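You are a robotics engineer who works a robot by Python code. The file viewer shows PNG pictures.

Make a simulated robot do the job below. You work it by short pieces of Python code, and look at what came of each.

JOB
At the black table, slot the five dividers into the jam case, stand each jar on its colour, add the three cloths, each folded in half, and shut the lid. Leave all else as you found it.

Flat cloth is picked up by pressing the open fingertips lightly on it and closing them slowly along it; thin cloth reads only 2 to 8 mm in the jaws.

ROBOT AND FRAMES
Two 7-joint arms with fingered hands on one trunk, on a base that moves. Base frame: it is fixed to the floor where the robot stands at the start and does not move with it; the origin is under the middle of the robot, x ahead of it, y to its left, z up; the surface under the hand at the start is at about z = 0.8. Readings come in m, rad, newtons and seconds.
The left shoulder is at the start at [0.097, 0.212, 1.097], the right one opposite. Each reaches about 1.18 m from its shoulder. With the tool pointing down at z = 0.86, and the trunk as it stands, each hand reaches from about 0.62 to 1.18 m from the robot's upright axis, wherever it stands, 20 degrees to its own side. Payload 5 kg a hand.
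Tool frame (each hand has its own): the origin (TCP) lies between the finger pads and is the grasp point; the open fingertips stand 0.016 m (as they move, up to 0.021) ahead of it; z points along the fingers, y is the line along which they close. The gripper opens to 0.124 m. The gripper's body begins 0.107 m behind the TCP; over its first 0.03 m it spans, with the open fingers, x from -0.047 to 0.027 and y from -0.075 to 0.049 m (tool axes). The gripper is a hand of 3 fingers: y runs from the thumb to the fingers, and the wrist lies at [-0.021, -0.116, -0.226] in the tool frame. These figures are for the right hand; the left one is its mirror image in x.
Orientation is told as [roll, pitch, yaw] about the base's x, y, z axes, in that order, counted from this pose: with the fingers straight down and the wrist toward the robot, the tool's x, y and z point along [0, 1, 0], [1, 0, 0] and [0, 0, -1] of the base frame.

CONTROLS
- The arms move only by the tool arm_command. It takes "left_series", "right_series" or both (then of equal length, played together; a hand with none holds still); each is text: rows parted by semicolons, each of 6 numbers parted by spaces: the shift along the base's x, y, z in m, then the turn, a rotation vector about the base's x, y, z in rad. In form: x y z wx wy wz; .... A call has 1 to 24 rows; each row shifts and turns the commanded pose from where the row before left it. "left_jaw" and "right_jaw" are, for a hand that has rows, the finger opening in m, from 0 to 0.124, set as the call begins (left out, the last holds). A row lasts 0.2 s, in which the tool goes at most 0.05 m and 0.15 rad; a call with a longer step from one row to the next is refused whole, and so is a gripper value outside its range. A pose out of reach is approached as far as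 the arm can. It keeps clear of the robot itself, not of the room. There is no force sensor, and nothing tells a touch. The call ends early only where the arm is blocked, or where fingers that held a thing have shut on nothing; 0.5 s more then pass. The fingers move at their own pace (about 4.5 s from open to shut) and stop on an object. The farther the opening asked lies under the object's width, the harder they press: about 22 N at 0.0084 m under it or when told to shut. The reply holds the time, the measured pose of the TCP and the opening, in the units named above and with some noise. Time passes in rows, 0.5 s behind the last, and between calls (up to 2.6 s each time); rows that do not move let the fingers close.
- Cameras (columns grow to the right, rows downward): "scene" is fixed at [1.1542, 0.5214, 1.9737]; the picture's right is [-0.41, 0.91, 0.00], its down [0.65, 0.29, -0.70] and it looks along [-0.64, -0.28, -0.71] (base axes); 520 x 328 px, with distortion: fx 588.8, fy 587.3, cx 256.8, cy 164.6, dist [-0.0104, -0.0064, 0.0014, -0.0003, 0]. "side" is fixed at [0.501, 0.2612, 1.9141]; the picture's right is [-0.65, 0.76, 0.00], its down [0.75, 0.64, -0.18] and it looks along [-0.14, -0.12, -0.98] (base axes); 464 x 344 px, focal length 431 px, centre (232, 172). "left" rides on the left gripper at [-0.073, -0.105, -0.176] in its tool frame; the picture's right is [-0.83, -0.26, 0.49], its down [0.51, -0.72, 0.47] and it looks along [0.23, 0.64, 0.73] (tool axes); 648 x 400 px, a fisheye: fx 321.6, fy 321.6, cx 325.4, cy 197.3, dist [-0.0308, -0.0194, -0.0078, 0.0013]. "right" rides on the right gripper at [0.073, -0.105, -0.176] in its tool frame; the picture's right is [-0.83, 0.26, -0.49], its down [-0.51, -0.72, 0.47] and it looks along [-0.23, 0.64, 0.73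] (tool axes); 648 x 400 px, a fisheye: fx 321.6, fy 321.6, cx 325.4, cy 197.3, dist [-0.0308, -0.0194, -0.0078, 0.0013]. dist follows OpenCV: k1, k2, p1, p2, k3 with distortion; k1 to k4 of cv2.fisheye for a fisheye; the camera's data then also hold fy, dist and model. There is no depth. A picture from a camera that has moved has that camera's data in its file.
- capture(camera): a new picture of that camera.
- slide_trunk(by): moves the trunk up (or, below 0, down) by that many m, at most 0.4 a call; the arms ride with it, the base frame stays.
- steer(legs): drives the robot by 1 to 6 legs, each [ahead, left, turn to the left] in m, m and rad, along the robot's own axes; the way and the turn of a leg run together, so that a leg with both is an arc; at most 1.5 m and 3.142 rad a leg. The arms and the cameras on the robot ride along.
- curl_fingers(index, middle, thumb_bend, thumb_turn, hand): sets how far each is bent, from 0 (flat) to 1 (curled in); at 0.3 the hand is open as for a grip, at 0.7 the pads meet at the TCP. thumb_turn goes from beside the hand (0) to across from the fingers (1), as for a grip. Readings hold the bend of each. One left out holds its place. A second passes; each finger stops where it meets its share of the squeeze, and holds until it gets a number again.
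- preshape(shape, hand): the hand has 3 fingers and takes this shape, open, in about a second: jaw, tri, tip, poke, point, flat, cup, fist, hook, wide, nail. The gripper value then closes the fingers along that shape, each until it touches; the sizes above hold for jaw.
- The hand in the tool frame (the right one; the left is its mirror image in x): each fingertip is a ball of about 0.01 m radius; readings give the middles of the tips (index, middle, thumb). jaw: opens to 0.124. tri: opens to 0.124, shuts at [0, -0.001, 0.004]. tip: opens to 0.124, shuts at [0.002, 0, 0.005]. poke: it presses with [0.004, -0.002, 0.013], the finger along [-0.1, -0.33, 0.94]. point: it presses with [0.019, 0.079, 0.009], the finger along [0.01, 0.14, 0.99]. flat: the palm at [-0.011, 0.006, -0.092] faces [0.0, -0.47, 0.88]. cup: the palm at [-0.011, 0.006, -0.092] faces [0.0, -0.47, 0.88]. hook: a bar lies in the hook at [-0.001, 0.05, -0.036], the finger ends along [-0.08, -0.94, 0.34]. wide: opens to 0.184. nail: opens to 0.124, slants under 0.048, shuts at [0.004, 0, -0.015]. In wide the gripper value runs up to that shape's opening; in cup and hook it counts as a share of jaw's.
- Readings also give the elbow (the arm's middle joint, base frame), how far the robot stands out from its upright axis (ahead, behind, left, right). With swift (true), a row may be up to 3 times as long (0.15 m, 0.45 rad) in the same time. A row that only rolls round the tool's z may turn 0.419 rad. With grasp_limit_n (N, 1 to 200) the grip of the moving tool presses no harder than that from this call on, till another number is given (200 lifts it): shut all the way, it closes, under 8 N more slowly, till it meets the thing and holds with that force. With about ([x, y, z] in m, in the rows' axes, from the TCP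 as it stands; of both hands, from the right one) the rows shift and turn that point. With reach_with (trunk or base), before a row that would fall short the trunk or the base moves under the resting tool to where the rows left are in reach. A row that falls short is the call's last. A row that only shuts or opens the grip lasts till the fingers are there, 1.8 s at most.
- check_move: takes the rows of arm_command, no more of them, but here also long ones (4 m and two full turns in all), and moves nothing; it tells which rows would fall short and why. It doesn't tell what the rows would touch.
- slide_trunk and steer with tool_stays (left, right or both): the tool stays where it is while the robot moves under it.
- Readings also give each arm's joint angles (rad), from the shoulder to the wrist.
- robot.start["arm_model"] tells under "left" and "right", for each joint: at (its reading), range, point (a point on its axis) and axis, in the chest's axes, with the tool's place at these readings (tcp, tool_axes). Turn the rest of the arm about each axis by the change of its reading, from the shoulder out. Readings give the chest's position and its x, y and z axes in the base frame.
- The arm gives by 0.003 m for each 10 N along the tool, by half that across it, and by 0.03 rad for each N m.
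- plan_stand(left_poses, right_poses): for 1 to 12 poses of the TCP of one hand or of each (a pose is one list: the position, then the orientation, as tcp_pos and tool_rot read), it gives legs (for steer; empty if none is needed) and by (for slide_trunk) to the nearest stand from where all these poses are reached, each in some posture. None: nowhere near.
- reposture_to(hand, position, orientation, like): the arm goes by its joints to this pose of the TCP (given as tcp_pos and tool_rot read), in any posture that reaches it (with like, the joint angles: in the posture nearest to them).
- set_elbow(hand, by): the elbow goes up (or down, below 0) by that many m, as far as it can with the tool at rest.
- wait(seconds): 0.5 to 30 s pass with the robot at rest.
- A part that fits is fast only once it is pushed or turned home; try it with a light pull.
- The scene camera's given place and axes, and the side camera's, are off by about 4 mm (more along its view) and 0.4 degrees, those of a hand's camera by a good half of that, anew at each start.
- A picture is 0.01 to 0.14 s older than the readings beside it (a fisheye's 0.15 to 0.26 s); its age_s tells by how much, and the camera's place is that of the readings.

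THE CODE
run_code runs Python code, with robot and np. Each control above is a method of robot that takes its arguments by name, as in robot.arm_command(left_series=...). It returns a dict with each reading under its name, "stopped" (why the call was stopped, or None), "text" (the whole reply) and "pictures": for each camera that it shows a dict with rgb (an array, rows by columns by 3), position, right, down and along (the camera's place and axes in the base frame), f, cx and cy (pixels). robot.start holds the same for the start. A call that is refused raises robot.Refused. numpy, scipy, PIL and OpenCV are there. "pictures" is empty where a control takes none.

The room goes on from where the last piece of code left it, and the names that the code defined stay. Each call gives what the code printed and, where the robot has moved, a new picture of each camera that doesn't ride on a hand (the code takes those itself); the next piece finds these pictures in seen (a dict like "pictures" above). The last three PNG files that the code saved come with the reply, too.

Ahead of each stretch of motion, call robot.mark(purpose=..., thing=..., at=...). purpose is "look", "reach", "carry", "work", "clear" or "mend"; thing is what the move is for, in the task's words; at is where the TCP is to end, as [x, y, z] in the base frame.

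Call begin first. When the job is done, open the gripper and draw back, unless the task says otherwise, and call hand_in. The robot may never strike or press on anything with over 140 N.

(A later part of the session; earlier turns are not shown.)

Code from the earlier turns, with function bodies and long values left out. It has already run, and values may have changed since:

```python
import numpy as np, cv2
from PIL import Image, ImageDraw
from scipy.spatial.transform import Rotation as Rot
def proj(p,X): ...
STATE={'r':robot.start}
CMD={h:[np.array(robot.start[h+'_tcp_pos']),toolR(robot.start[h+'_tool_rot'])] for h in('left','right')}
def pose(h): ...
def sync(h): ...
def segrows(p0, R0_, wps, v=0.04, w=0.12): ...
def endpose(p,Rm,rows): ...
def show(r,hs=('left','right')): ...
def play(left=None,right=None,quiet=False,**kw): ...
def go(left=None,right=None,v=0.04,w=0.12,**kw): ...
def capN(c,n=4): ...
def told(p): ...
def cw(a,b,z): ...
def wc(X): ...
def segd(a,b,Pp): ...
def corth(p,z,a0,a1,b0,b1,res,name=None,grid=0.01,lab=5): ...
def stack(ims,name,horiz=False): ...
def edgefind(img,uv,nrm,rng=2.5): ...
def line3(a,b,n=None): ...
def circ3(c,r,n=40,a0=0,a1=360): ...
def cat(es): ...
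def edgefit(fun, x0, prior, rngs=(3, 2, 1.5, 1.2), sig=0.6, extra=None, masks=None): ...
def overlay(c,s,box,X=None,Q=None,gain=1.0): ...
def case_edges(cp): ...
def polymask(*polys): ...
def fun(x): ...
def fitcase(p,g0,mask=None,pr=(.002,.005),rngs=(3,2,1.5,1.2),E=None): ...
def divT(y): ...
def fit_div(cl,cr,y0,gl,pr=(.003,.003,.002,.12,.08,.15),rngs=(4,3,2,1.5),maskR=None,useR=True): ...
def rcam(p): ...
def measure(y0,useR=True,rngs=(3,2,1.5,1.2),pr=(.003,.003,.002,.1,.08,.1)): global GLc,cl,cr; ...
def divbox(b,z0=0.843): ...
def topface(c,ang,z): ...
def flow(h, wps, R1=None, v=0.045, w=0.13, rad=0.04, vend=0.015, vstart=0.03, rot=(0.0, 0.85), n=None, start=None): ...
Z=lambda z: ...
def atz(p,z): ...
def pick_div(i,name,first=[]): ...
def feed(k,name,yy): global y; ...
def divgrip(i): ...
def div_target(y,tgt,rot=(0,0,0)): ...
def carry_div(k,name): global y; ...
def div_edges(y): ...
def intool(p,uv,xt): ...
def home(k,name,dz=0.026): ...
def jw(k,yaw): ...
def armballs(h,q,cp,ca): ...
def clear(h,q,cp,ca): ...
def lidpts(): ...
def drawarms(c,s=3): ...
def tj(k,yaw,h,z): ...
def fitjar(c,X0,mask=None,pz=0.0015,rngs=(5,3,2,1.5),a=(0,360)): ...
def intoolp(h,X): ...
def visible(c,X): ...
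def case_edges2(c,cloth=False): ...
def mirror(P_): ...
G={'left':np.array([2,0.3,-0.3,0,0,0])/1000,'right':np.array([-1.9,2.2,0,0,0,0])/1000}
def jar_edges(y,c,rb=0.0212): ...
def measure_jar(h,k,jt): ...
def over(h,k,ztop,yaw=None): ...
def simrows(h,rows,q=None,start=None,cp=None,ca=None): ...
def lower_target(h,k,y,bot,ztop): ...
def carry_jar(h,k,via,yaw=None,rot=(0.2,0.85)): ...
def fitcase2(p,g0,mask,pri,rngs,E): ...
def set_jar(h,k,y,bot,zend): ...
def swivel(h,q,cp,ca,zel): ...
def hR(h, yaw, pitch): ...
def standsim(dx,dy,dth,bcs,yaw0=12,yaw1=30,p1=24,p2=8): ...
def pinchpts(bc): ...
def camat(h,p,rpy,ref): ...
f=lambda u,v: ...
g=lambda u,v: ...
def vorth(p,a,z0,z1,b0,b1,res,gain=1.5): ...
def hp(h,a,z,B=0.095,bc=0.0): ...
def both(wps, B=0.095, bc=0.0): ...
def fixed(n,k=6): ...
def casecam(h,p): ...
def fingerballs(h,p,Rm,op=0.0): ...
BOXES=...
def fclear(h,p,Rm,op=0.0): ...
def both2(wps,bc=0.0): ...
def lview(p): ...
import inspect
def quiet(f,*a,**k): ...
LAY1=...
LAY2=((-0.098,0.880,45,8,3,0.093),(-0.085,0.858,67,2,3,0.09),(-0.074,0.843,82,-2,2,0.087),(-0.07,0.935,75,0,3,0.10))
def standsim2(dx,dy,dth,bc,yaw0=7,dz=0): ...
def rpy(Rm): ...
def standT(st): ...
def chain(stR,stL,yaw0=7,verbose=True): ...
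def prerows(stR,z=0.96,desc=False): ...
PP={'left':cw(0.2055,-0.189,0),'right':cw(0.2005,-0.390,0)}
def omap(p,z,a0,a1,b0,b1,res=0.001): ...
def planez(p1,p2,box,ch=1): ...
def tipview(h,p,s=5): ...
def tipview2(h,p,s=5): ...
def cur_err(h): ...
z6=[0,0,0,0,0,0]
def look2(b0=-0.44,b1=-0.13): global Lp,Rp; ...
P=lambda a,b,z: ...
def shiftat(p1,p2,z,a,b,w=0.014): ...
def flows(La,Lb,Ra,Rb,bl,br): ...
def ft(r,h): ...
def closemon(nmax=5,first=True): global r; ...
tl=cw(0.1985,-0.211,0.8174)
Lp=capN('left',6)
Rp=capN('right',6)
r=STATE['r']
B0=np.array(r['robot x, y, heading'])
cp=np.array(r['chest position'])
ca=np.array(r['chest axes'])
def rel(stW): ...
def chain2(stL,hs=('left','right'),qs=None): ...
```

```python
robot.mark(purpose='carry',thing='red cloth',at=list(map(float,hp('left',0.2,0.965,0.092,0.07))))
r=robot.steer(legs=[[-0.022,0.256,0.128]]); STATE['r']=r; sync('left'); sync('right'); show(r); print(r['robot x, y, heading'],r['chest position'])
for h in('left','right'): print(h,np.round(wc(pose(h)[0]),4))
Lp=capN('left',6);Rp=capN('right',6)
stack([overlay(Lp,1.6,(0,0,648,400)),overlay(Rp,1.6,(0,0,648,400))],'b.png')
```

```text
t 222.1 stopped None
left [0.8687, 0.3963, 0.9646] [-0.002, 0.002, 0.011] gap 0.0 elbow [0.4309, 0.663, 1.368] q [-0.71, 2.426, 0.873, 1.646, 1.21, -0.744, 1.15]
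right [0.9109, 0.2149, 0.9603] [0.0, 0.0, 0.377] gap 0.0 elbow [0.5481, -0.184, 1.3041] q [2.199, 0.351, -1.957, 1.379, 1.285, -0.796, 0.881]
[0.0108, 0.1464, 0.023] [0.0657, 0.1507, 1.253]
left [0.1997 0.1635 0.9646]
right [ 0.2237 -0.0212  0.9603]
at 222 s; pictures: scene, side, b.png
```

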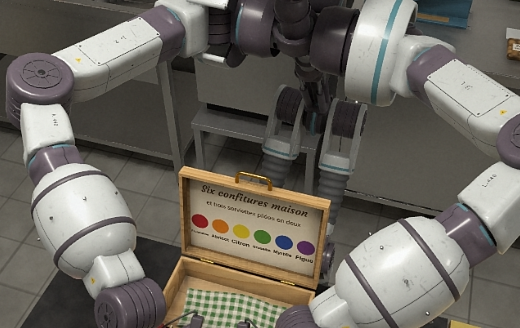

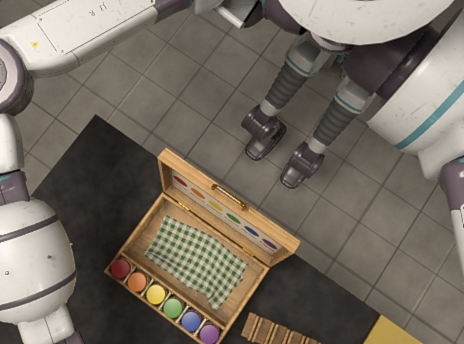

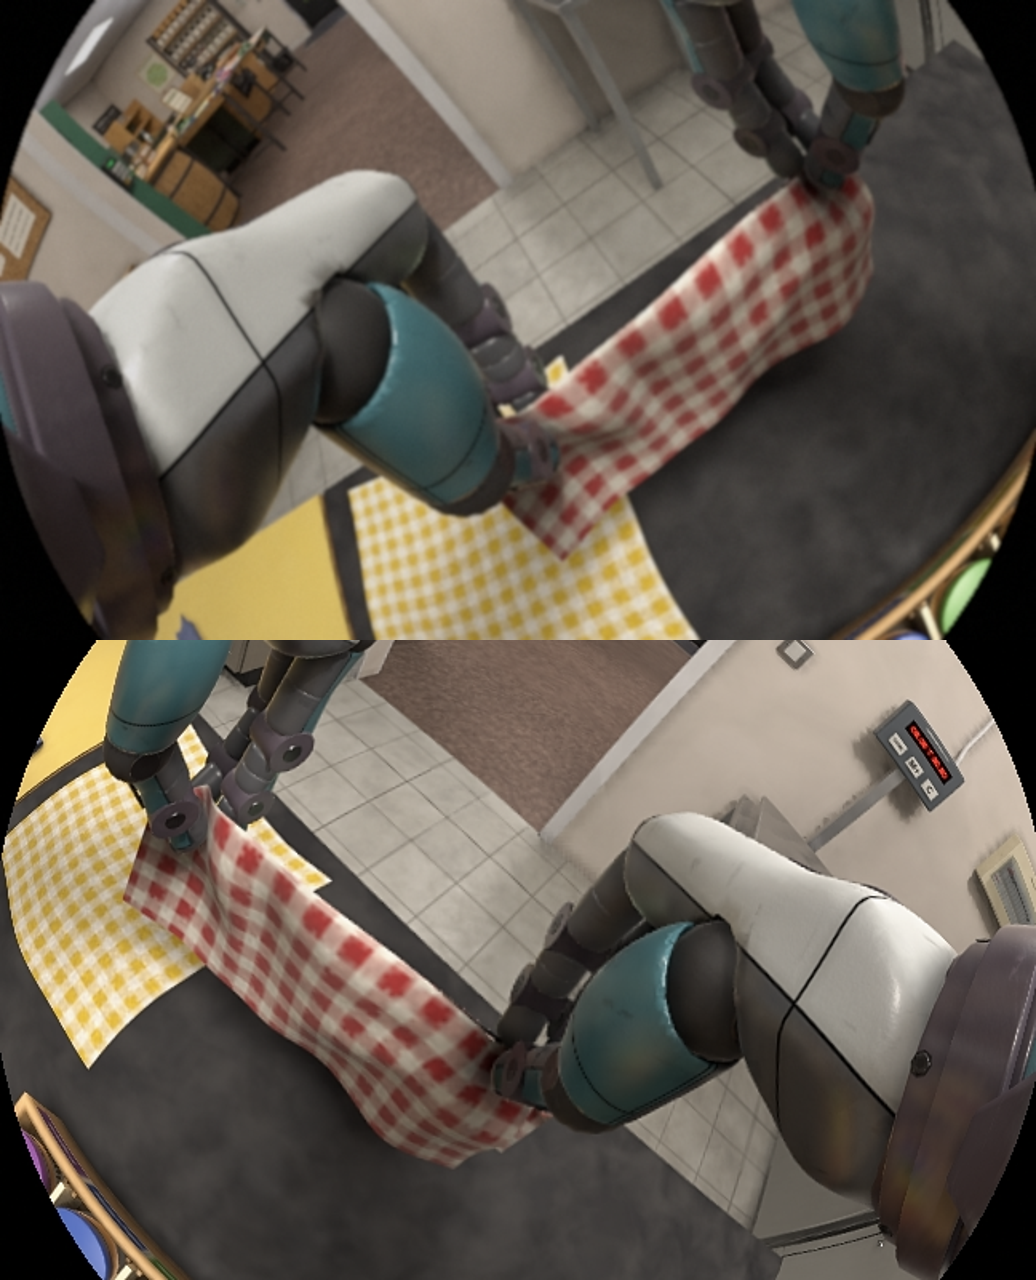

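```python
o=both([(0.17,1.02,12,1,2),(0.10,1.06,13,5,3),(-0.04,1.06,22,16,4)],B=0.093,bc=0.0)
o={h:segrows(*CMD[h],[(hp(h,0.18,1.02,0.093,0.04),hR(h,11,1),2),(hp(h,0.10,1.06,0.093,0.005),hR(h,13,5),3),(hp(h,-0.04,1.06,0.093,0),hR(h,22,16),4),(hp(h,-0.07,1.055,0.093,0),hR(h,24,19),1)]) for h in('left','right')}
ok=min(simrows(h,o[h])[0] for h in o); print(ok,[np.linalg.norm(np.array(o[h])[:,:3],axis=1).max() for h in o])
if ok>0.02:
    robot.mark(purpose='carry',thing='red cloth',at=list(map(float,hp('left',-0.074,0.843,0.087))))
    r=play(left=o['left'],right=o['right'])
    S=fixed('scene',8); Lp=capN('left',6);Rp=capN('right',6)
    stack([overlay(S,5,(140,170,360,328),gain=1.2)],'a.png')
    stack([overlay(Lp,2.4,(280,0,648,400)),overlay(Rp,2.4,(0,0,370,400))],'b.png',True)
```

```text
left 10 rows e0.000 elb [0.35 0.72 1.42] q [-0.47  2.25  0.95  2.14  1.67 -0.95  0.87] up 0.255 fore 0.208 wr 0.177 hand 0.133 cam 0.176
right 10 rows e0.000 elb [ 0.44 -0.36  1.37] q [ 2.42  0.76 -1.91  2.05  1.63 -1.05  0.83] up 0.226 fore 0.204 wr 0.176 hand 0.135 cam 0.174
0.1334319122931682 [np.float64(0.03502231431530477), np.float64(0.03945500088721534)]
t 224.8 stopped None
left [0.6057, 0.2987, 1.0584] [-0.134, 0.295, -0.344] gap 0.0 elbow [0.3453, 0.721, 1.4189] q [-0.471, 2.255, 0.949, 2.143, 1.66, -0.953, 0.873]
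right [0.626, 0.1138, 1.0538] [0.14, 0.295, 0.536] gap 0.0 elbow [0.4429, -0.3581, 1.37] q [2.417, 0.759, -1.904, 2.054, 1.62, -1.051, 0.838]
  err [-0.5 -1.6  0.4] [ 0.002 -0.008 -0.005]
  err [-0.9  0.4  0.8] [ 0.004 -0.006 -0.004]
at 225 s; pictures: scene, side, a.png, b.png
```

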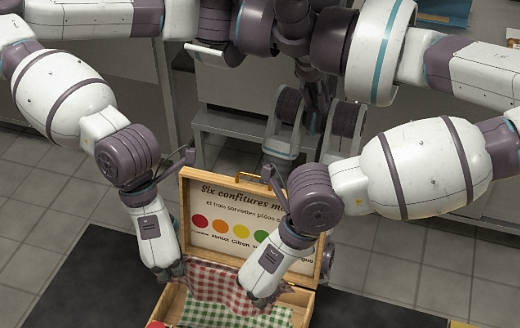

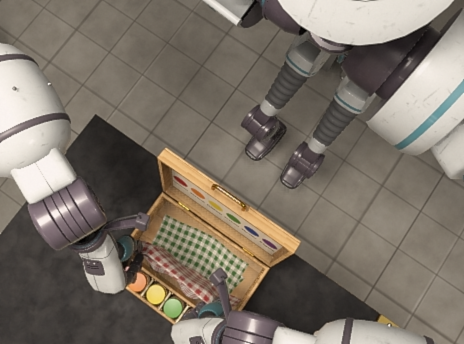

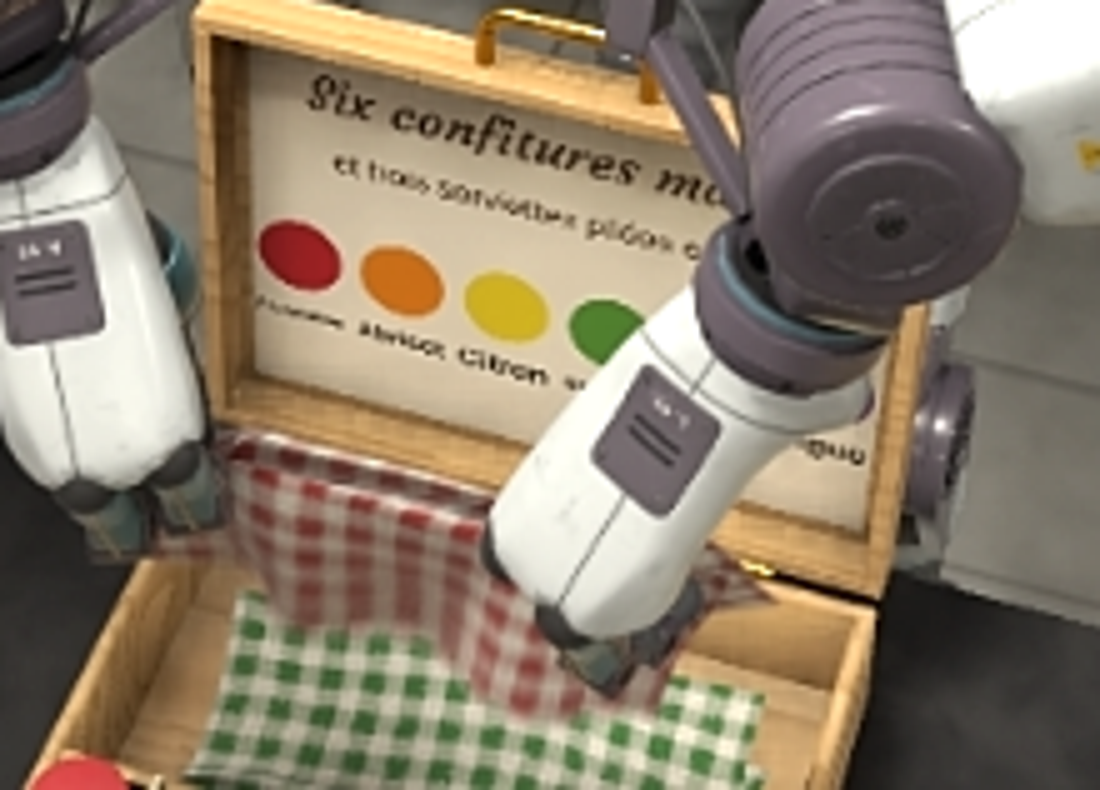

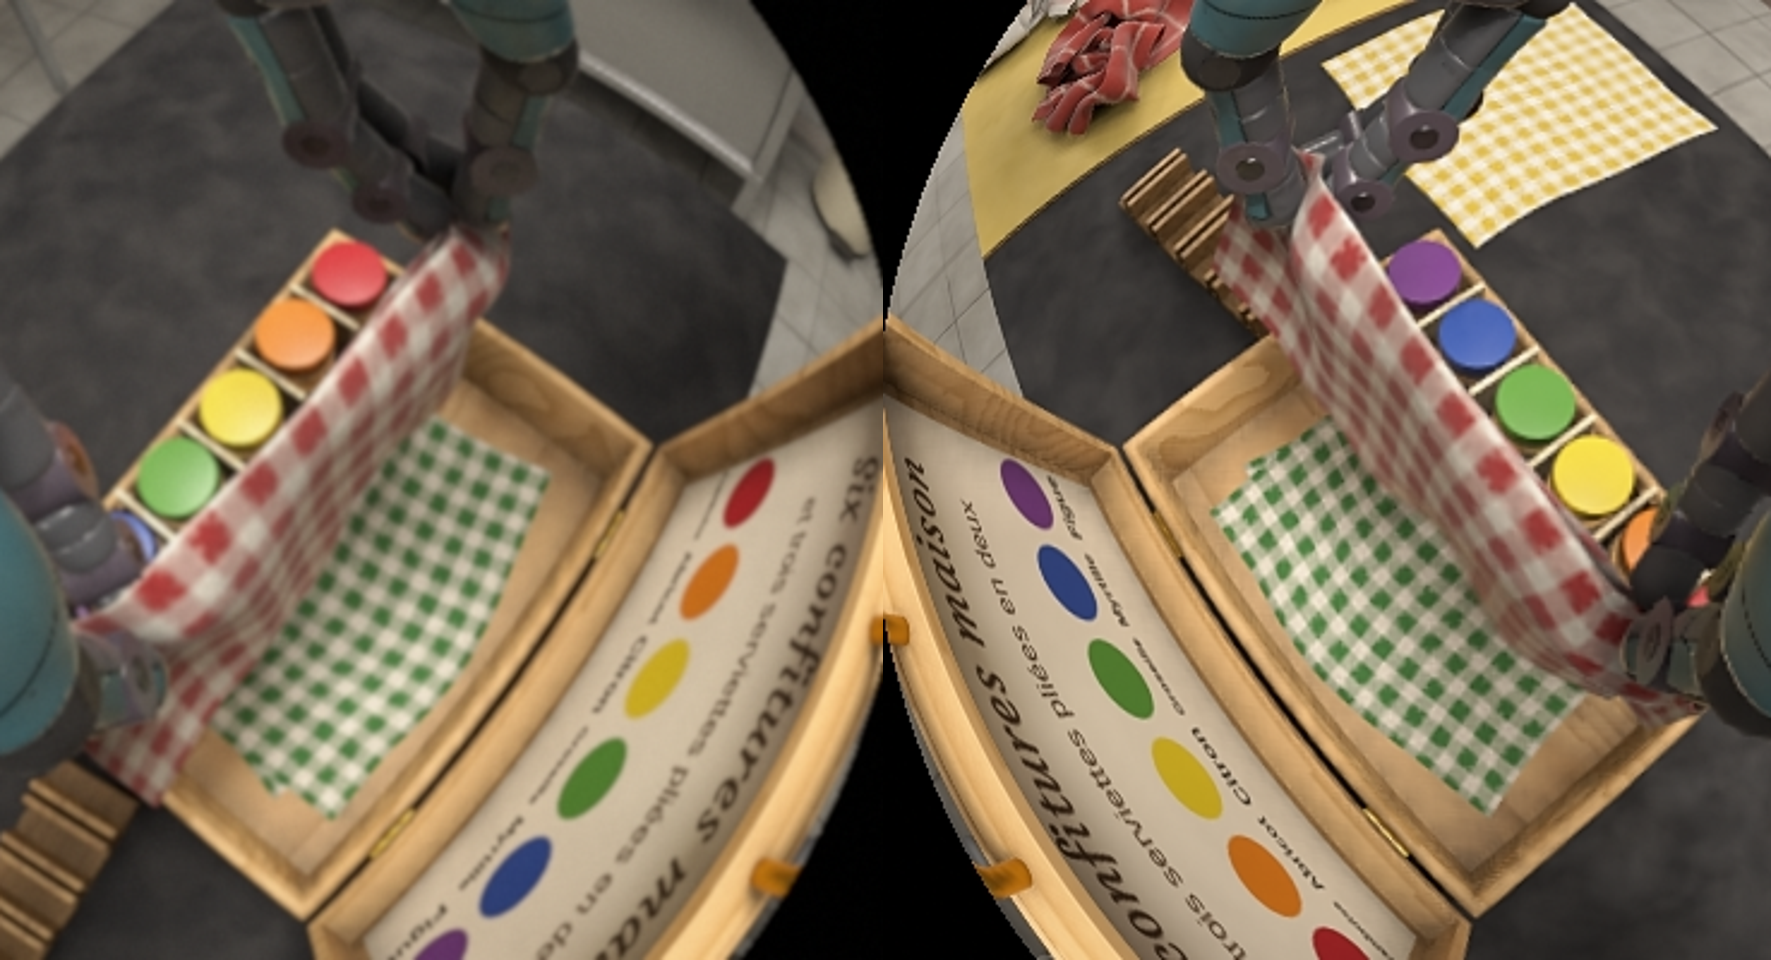

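```python
S=fixed('scene',8); D=fixed('side',8); Lp=capN('left',6);Rp=capN('right',6)
stack([overlay(S,8,(165,245,305,328),gain=1.3)],'a.png')
ims=[vorth(S,-0.065,0.88,1.08,-0.16,0.16,0.0004),vorth(told(Lp),-0.08,0.88,1.08,-0.16,0.16,0.0004,1.3),vorth(told(Rp),-0.08,0.88,1.08,-0.16,0.16,0.0004,1.3)]
stack(ims,'b.png')
stack([overlay(D,8,(115,215,245,325),gain=1.2)],'c.png')
```

```text
at 228 s; pictures: a.png, b.png, c.png
```

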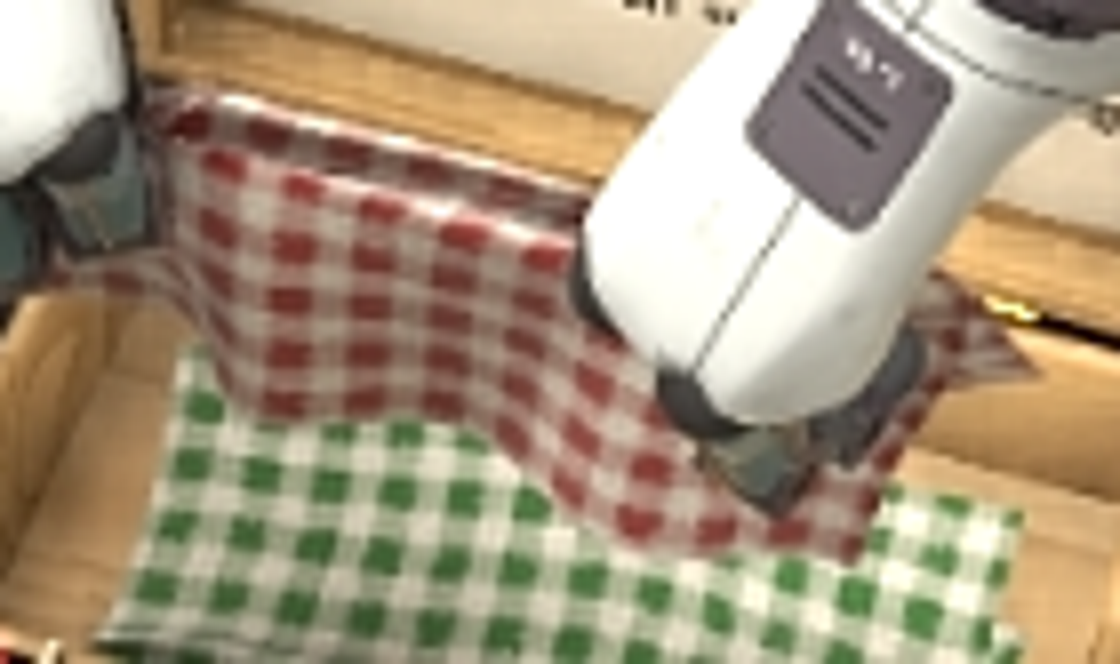

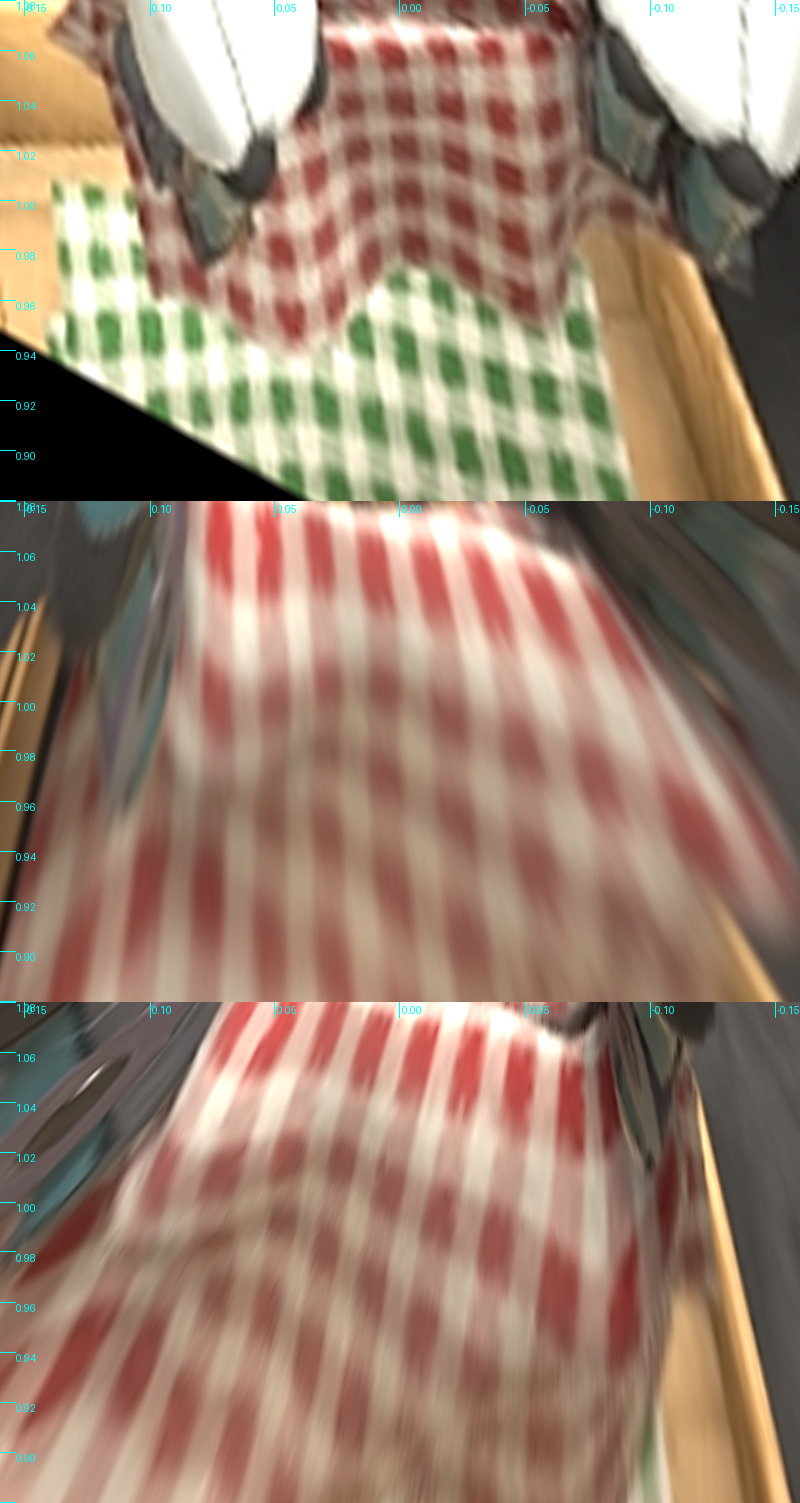

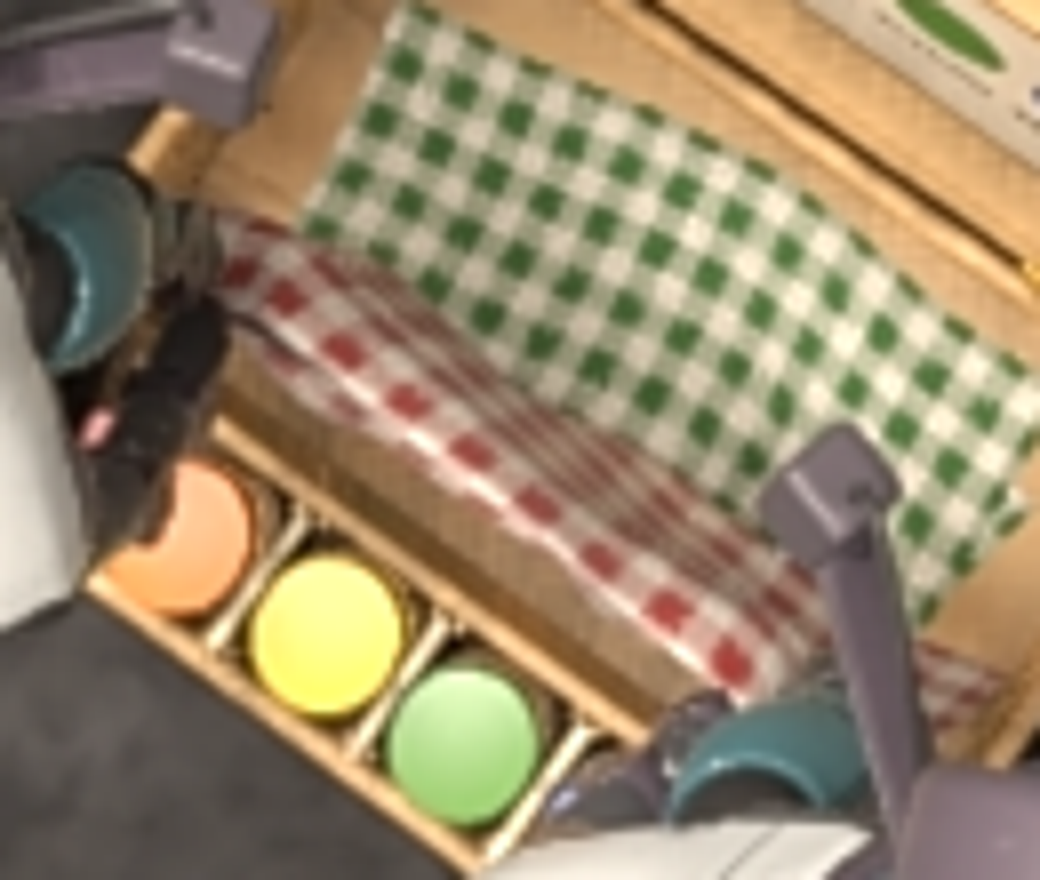

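```python
print(BOXES)
r=STATE['r']; cp=np.array(r['chest position']); ca=np.array(r['chest axes'])
W=[(-0.12,1.03,25,24,2),(-0.155,0.985,25,28,2),(-0.162,0.95,25,30,2),(-0.162,0.925,25,31,2),(-0.158,0.905,25,31,2),(-0.145,0.888,25,28,2),(-0.125,0.870,25,23,2),(-0.106,0.856,25,18,2),(-0.092,0.846,25,14,2)]
def evalW(W,B=0.093,bc=0.0,op=0.0):
    for h in('left','right'):
        q=r[h+'_joint angles']; stt=tuple(CMD[h])
        for a,z,yw,pt,n in W:
            rows=segrows(*stt,[(hp(h,a,z,B,bc),hR(h,yw,pt),n)]); (m,q),s=quiet(simrows,h,rows,q,stt); stt=endpose(*stt,rows)
            print(h,(a,z,yw,pt),s[s.find('up'):].strip(),fclear(h,cw(a,(B if h=='left' else -B)+bc,z),stt[1],0),fclear(h,cw(a,(B if h=='left' else -B)+bc,z),stt[1],0.02))
evalW(W)
```

```text
{'part': ([-0.029, -0.157, 0.8], [0.032, 0.157, 0.873]), 'jars': ([-0.021, -0.148, 0.8], [0.022, 0.148, 0.892]), 'wl': ([-0.198, 0.15, 0.8], [0.032, 0.157, 0.873]), 'wr': ([-0.198, -0.157, 0.8], [0.032, -0.15, 0.873]), 'wn': ([-0.198, -0.157, 0.8], [-0.191, 0.157, 0.873])}
left (-0.12, 1.03, 25, 24) up 0.285 fore 0.172 wr 0.134 hand 0.085 cam 0.142 ('jars', np.float64(0.1387)) ('jars', np.float64(0.1326))
left (-0.155, 0.985, 25, 28) up 0.281 fore 0.124 wr 0.090 hand 0.047 cam 0.098 ('wl', np.float64(0.0999)) ('wl', np.float64(0.098))
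left (-0.162, 0.95, 25, 30) up 0.276 fore 0.100 wr 0.077 hand 0.035 cam 0.076 ('wn', np.float64(0.0652)) ('wn', np.float64(0.0652))
left (-0.162, 0.925, 25, 31) up 0.273 fore 0.088 wr 0.067 hand 0.031 cam 0.062 ('wn', np.float64(0.0435)) ('wn', np.float64(0.0445))
left (-0.158, 0.905, 25, 31) up 0.269 fore 0.083 wr 0.060 hand 0.031 cam 0.055 ('wn', np.float64(0.0295)) ('wn', np.float64(0.0301))
left (-0.145, 0.888, 25, 28) up 0.266 fore 0.078 wr 0.054 hand 0.035 cam 0.052 ('wn', np.float64(0.0278)) ('wn', np.float64(0.0231))
left (-0.125, 0.87, 25, 23) up 0.262 fore 0.073 wr 0.048 hand 0.044 cam 0.049 ('part', np.float64(0.0325)) ('part', np.float64(0.0281))
left (-0.106, 0.856, 25, 18) up 0.259 fore 0.068 wr 0.043 hand 0.055 cam 0.045 ('part', np.float64(0.014)) ('part', np.float64(0.0097))
left (-0.092, 0.846, 25, 14) up 0.256 fore 0.063 wr 0.038 hand 0.064 cam 0.042 ('part', np.float64(0.0011)) ('part', np.float64(-0.0033))
right (-0.12, 1.03, 25, 24) up 0.300 fore 0.169 wr 0.133 hand 0.086 cam 0.139 ('jars', np.float64(0.1387)) ('jars', np.float64(0.1326))
right (-0.155, 0.985, 25, 28) up 0.296 fore 0.122 wr 0.090 hand 0.047 cam 0.096 ('wr', np.float64(0.0999)) ('wr', np.float64(0.098))
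right (-0.162, 0.95, 25, 30) up 0.290 fore 0.098 wr 0.078 hand 0.036 cam 0.074 ('wn', np.float64(0.0652)) ('wn', np.float64(0.0652))
right (-0.162, 0.925, 25, 31) up 0.286 fore 0.087 wr 0.066 hand 0.033 cam 0.061 ('wn', np.float64(0.0435)) ('wn', np.float64(0.0445))
right (-0.158, 0.905, 25, 31) up 0.282 fore 0.083 wr 0.060 hand 0.032 cam 0.055 ('wn', np.float64(0.0295)) ('wn', np.float64(0.0301))
right (-0.145, 0.888, 25, 28) up 0.279 fore 0.078 wr 0.055 hand 0.036 cam 0.053 ('wn', np.float64(0.0278)) ('wn', np.float64(0.0231))
right (-0.125, 0.87, 25, 23) up 0.277 fore 0.073 wr 0.049 hand 0.045 cam 0.050 ('part', np.float64(0.0325)) ('part', np.float64(0.0281))
right (-0.106, 0.856, 25, 18) up 0.274 fore 0.068 wr 0.044 hand 0.056 cam 0.046 ('part', np.float64(0.014)) ('part', np.float64(0.0097))
right (-0.092, 0.846, 25, 14) up 0.272 fore 0.064 wr 0.039 hand 0.065 cam 0.043 ('part', np.float64(0.0011)) ('part', np.float64(-0.0033))
at 228 s; pictures: none, as the robot has not moved
```

```python
cl=casecam('left',Lp); cr=casecam('right',Rp); print(G)
def drawcase(c,s=1.6):
    im=Image.fromarray(np.clip(c['rgb']*1.2,0,255).astype(np.uint8)).resize((int(648*s),int(400*s)),Image.BICUBIC); dd=ImageDraw.Draw(im)
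    for P0,P1 in(((-0.191,-0.15),(-0.191,0.15)),((-0.191,0.15),(-0.029,0.15)),((-0.191,-0.15),(-0.029,-0.15)),((-0.029,-0.15),(-0.029,0.15)),((0.032,-0.157),(0.032,0.157))):
        pts=[tuple((proj(c,cw(P0[0]+(P1[0]-P0[0])*t,P0[1]+(P1[1]-P0[1])*t,0.873))+0.5)*s) for t in np.linspace(0,1,20)]; dd.line(pts,fill=(0,255,255))
    return im
stack([drawcase(told(Lp)),drawcase(told(Rp))],'a.png')
evalW([(-0.125,0.870,25,21,8),(-0.110,0.857,27,14,2),(-0.099,0.848,30,8,2),(-0.097,0.848,40,7,2)])
```

```text
left [ 0.2 -0.5 -1.9 -4.9  5.6 -2.1]
right [-1.3  0.9  0.3 -1.1 -0.1  2.2]
{'left': array([-0.00116535, -0.00087111, -0.00093738, -0.00233848,  0.00095167,
       -0.00212782]), 'right': array([-3.96100669e-03,  1.13303617e-03,  8.38995673e-04, -1.14090287e-03,
       -4.13709026e-03,  4.27272327e-05])}
left (-0.125, 0.87, 25, 21) up 0.263 fore 0.065 wr 0.040 hand 0.047 cam 0.041 ('part', np.float64(0.0332)) ('part', np.float64(0.0287))
left (-0.11, 0.857, 27, 14) up 0.261 fore 0.049 wr 0.025 hand 0.050 cam 0.026 ('part', np.float64(0.0193)) ('part', np.float64(0.0149))
left (-0.099, 0.848, 30, 8) up 0.260 fore 0.037 wr 0.014 hand 0.055 cam 0.011 ('part', np.float64(0.0106)) ('part', np.float64(0.0063))
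left (-0.097, 0.848, 40, 7) up 0.262 fore 0.044 wr 0.022 hand 0.060 cam 0.010 ('part', np.float64(0.0106)) ('part', np.float64(0.0068))
right (-0.125, 0.87, 25, 21) up 0.278 fore 0.065 wr 0.041 hand 0.049 cam 0.042 ('part', np.float64(0.0332)) ('part', np.float64(0.0287))
right (-0.11, 0.857, 27, 14) up 0.277 fore 0.051 wr 0.026 hand 0.051 cam 0.027 ('part', np.float64(0.0193)) ('part', np.float64(0.0149))
right (-0.099, 0.848, 30, 8) up 0.277 fore 0.039 wr 0.014 hand 0.056 cam 0.012 ('part', np.float64(0.0106)) ('part', np.float64(0.0063))
right (-0.097, 0.848, 40, 7) up 0.279 fore 0.046 wr 0.021 hand 0.061 cam 0.011 ('part', np.float64(0.0106)) ('part', np.float64(0.0068))
at 228 s; pictures: a.png
```

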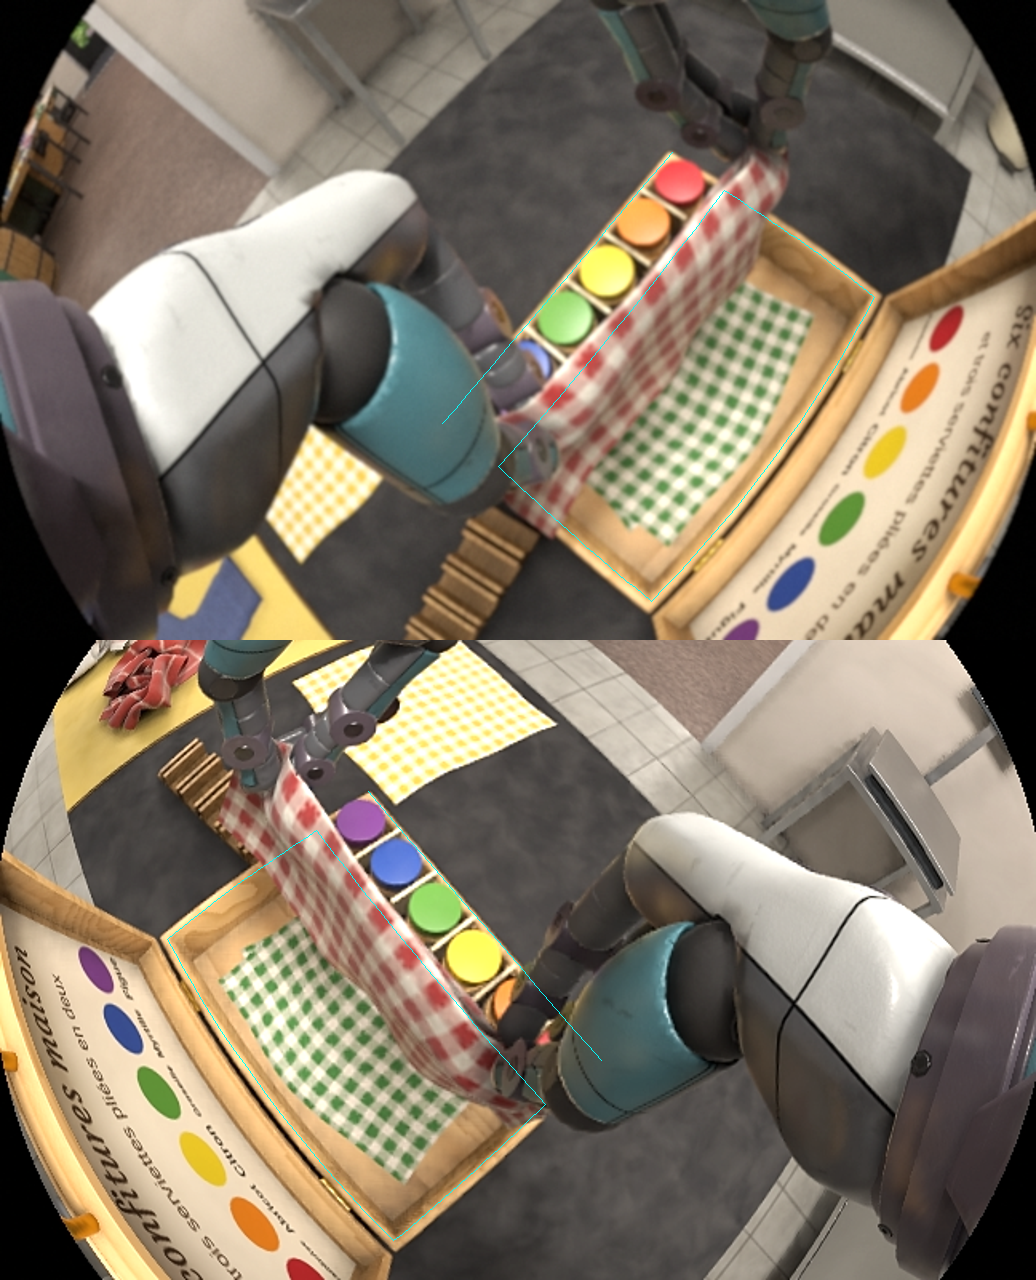

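```python
o=both([(-0.115,1.03,24,24,2),(-0.148,0.985,24,28,2),(-0.158,0.95,24,31,2),(-0.165,0.928,24,33,3)],B=0.093,bc=-0.003)
ok=min(simrows(h,o[h])[0] for h in o); print(ok)
if ok>0.02:
    r=play(left=o['left'],right=o['right'])
def look3():
    global S,D,Lp,Rp
    S=fixed('scene',6); D=fixed('side',6); Lp=capN('left',6);Rp=capN('right',6)
    stack([overlay(S,6,(150,230,330,328),gain=1.3),overlay(D,7,(130,190,285,310),gain=1.2)],'a.png')
    stack([overlay(Lp,2.4,(280,0,648,400)),overlay(Rp,2.4,(0,0,370,400))],'b.png',True)
look3()
```

```text
left 9 rows e0.000 elb [0.38 0.72 1.37] q [-0.65  2.27  0.85  2.22  1.64 -0.87  0.95] up 0.272 fore 0.093 wr 0.072 hand 0.031 cam 0.068
right 9 rows e0.000 elb [ 0.46 -0.36  1.31] q [ 2.26  0.77 -2.01  2.13  1.62 -1.    0.88] up 0.286 fore 0.092 wr 0.071 hand 0.032 cam 0.067
0.030816374518180454
t 232.9 stopped None
left [0.5118, 0.2865, 0.932] [-0.256, 0.515, -0.387] gap 0.0 elbow [0.376, 0.718, 1.3689] q [-0.641, 2.271, 0.848, 2.229, 1.634, -0.866, 0.955]
right [0.5324, 0.1011, 0.9266] [0.253, 0.525, 0.581] gap 0.0 elbow [0.456, -0.3619, 1.3089] q [2.26, 0.766, -2.009, 2.135, 1.614, -1.011, 0.892]
  err [-0.2 -1.4  1. ] [-0.    -0.006  0.   ]
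  err [-0.2  0.1  0.6] [-0.006  0.001 -0.004]
at 233 s; pictures: scene, side, a.png, b.png
```

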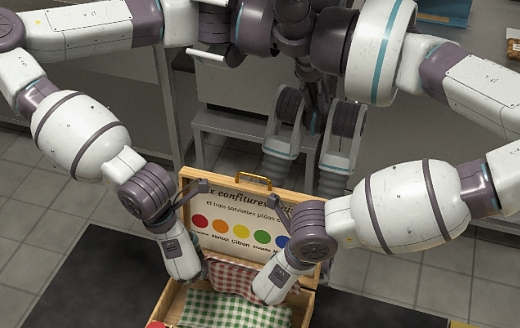

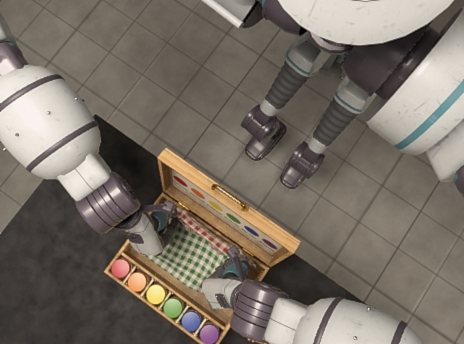

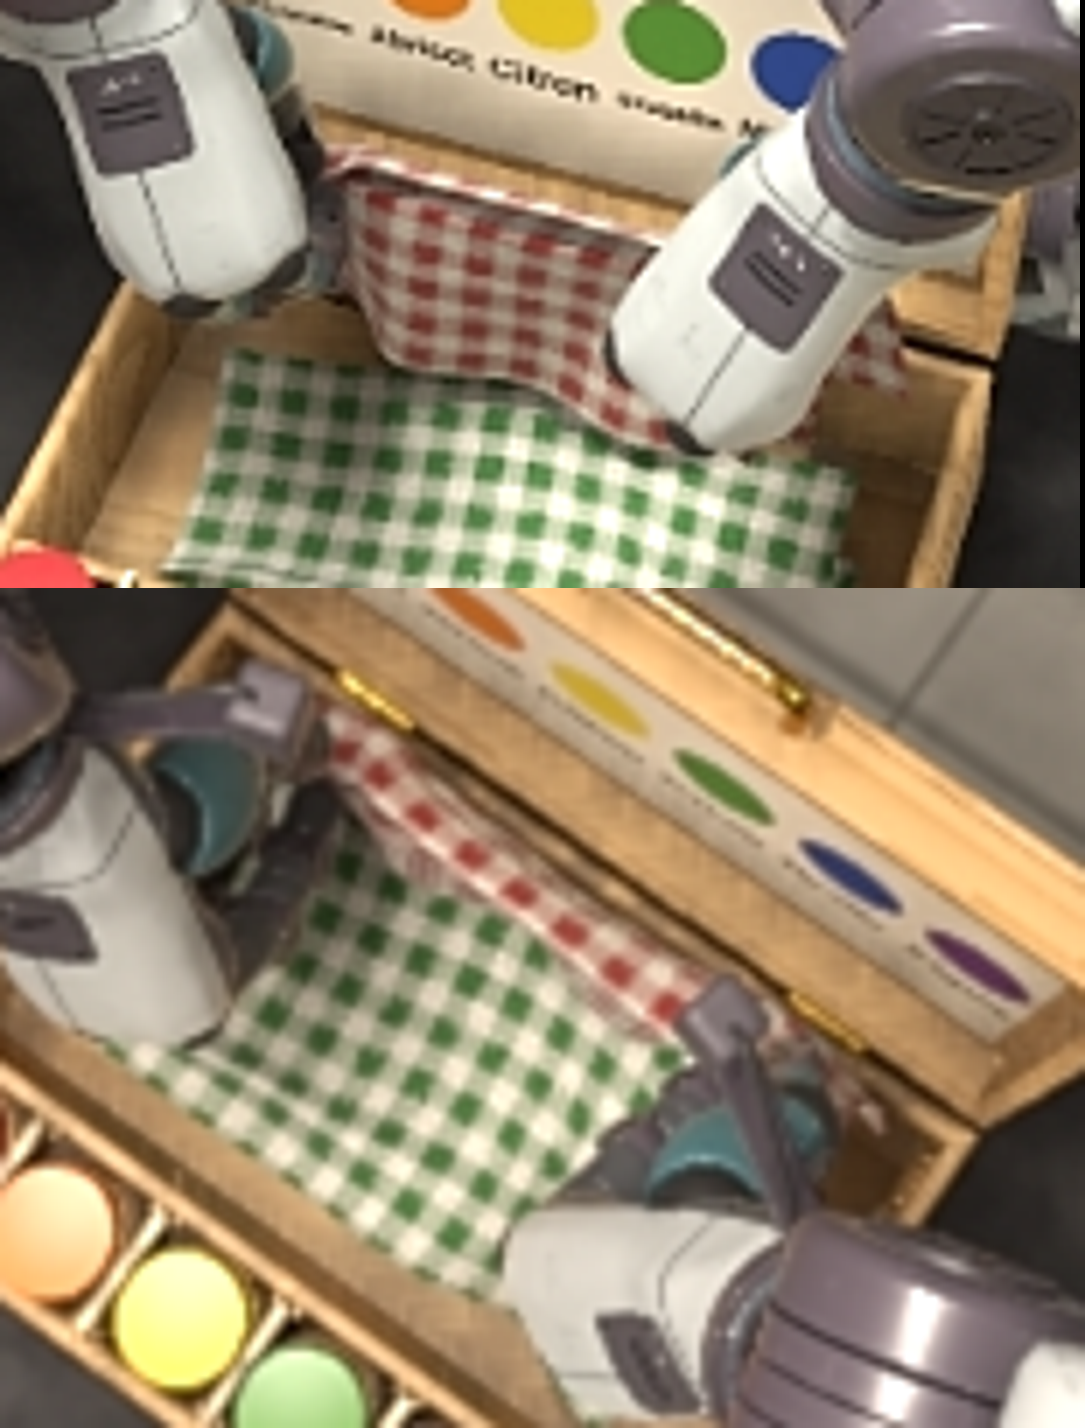

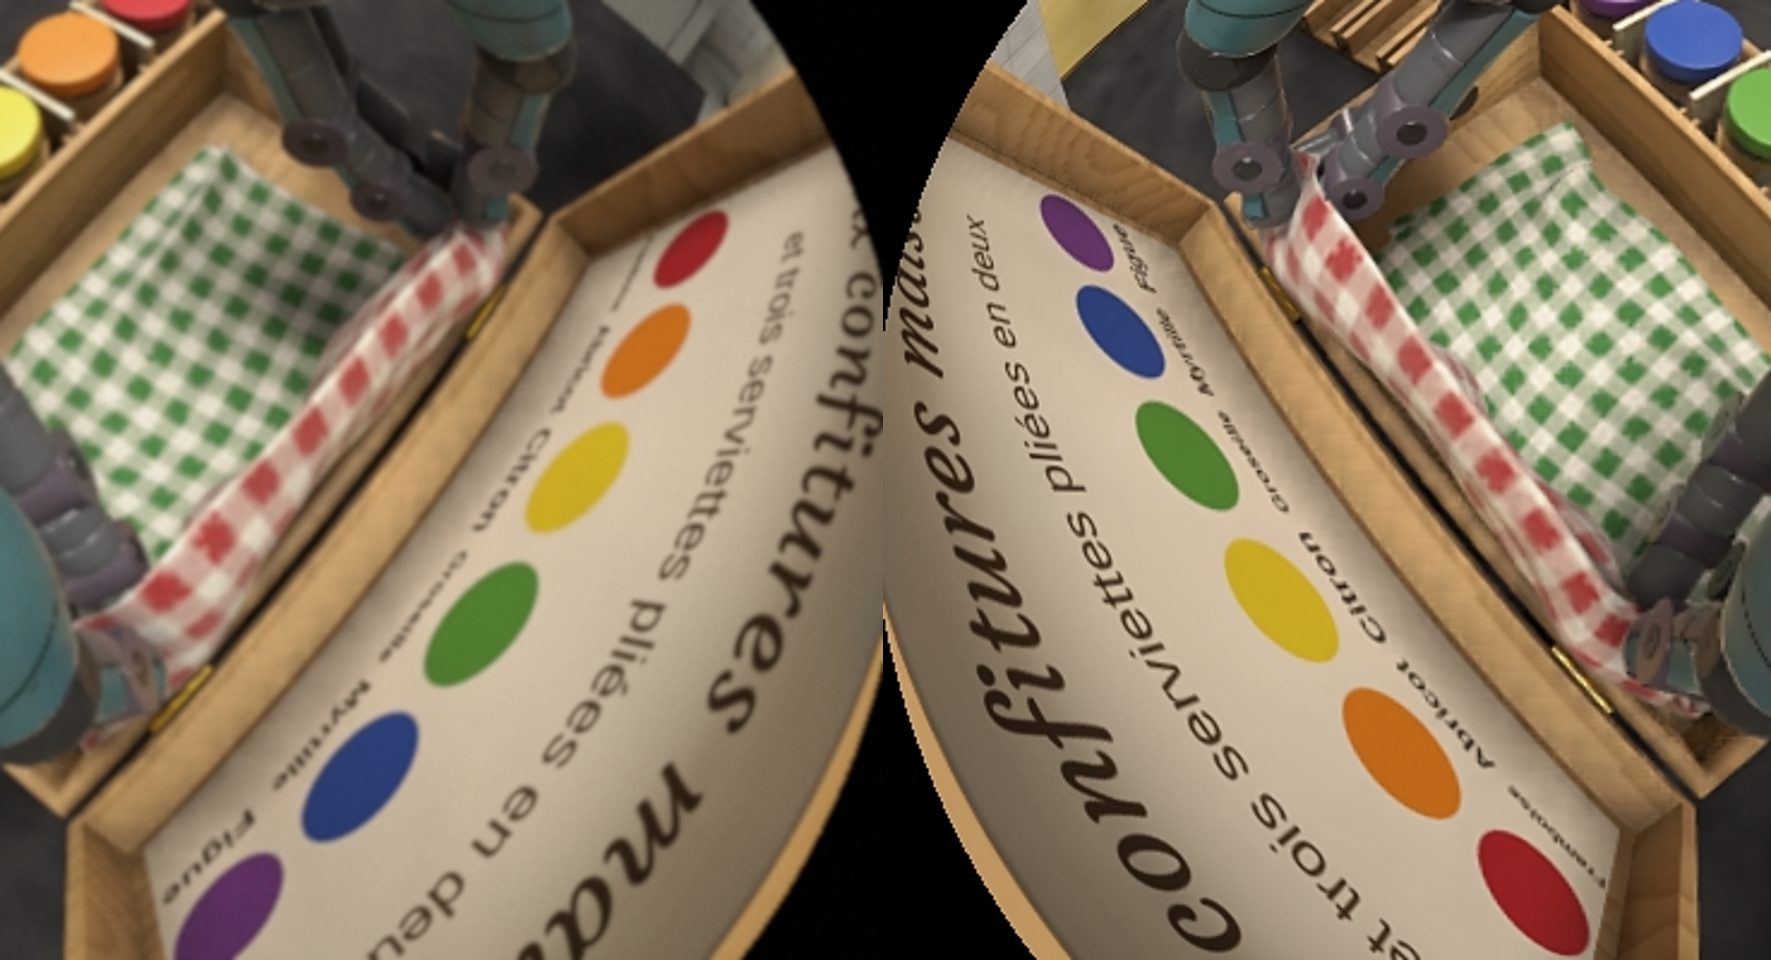

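```python
W=[(-0.161,0.911,24,32,2),(-0.148,0.892,24,29,2),(-0.128,0.875,25,23,2),(-0.110,0.863,27,17,2),(-0.099,0.860,28,13,2)]
r=STATE['r']; evalW(W[-2:],bc=-0.003)
o=both(W,B=0.093,bc=-0.003)
ok=min(simrows(h,o[h])[0] for h in o); print(ok)
if ok>0.02:
    r=play(left=o['left'],right=o['right'])
    look3()
```

```text
left (-0.11, 0.863, 27, 17) up 0.261 fore 0.063 wr 0.038 hand 0.044 cam 0.039 ('part', np.float64(0.0188)) ('part', np.float64(0.0144))
left (-0.099, 0.86, 28, 13) up 0.260 fore 0.058 wr 0.033 hand 0.061 cam 0.033 ('part', np.float64(0.0093)) ('part', np.float64(0.0049))
right (-0.11, 0.863, 27, 17) up 0.277 fore 0.065 wr 0.040 hand 0.045 cam 0.039 ('part', np.float64(0.0188)) ('part', np.float64(0.0144))
right (-0.099, 0.86, 28, 13) up 0.278 fore 0.059 wr 0.035 hand 0.062 cam 0.034 ('part', np.float64(0.0093)) ('part', np.float64(0.0049))
left 10 rows e0.000 elb [0.39 0.72 1.33] q [-0.77  2.27  0.81  2.22  1.01 -0.73  1.21] up 0.260 fore 0.058 wr 0.033 hand 0.031 cam 0.033
right 10 rows e0.000 elb [ 0.46 -0.36  1.27] q [ 2.16  0.77 -2.06  2.13  1.08 -0.83  1.03] up 0.277 fore 0.059 wr 0.035 hand 0.032 cam 0.034
0.030716449180146144
t 238.3 stopped None
left [0.5772, 0.2928, 0.8645] [-0.11, 0.201, -0.4] gap 0.0 elbow [0.389, 0.719, 1.3262] q [-0.768, 2.269, 0.824, 2.225, 1.018, -0.74, 1.201]
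right [0.5975, 0.1079, 0.8591] [0.11, 0.204, 0.599] gap 0.0 elbow [0.461, -0.3621, 1.2739] q [2.175, 0.766, -2.07, 2.135, 1.091, -0.824, 1.03]
  err [-0.5 -1.6  1.5] [-0.001  0.002  0.   ]
  err [-0.8  0.4  1.1] [-0.001  0.004 -0.   ]
at 239 s; pictures: scene, side, a.png, b.png
```

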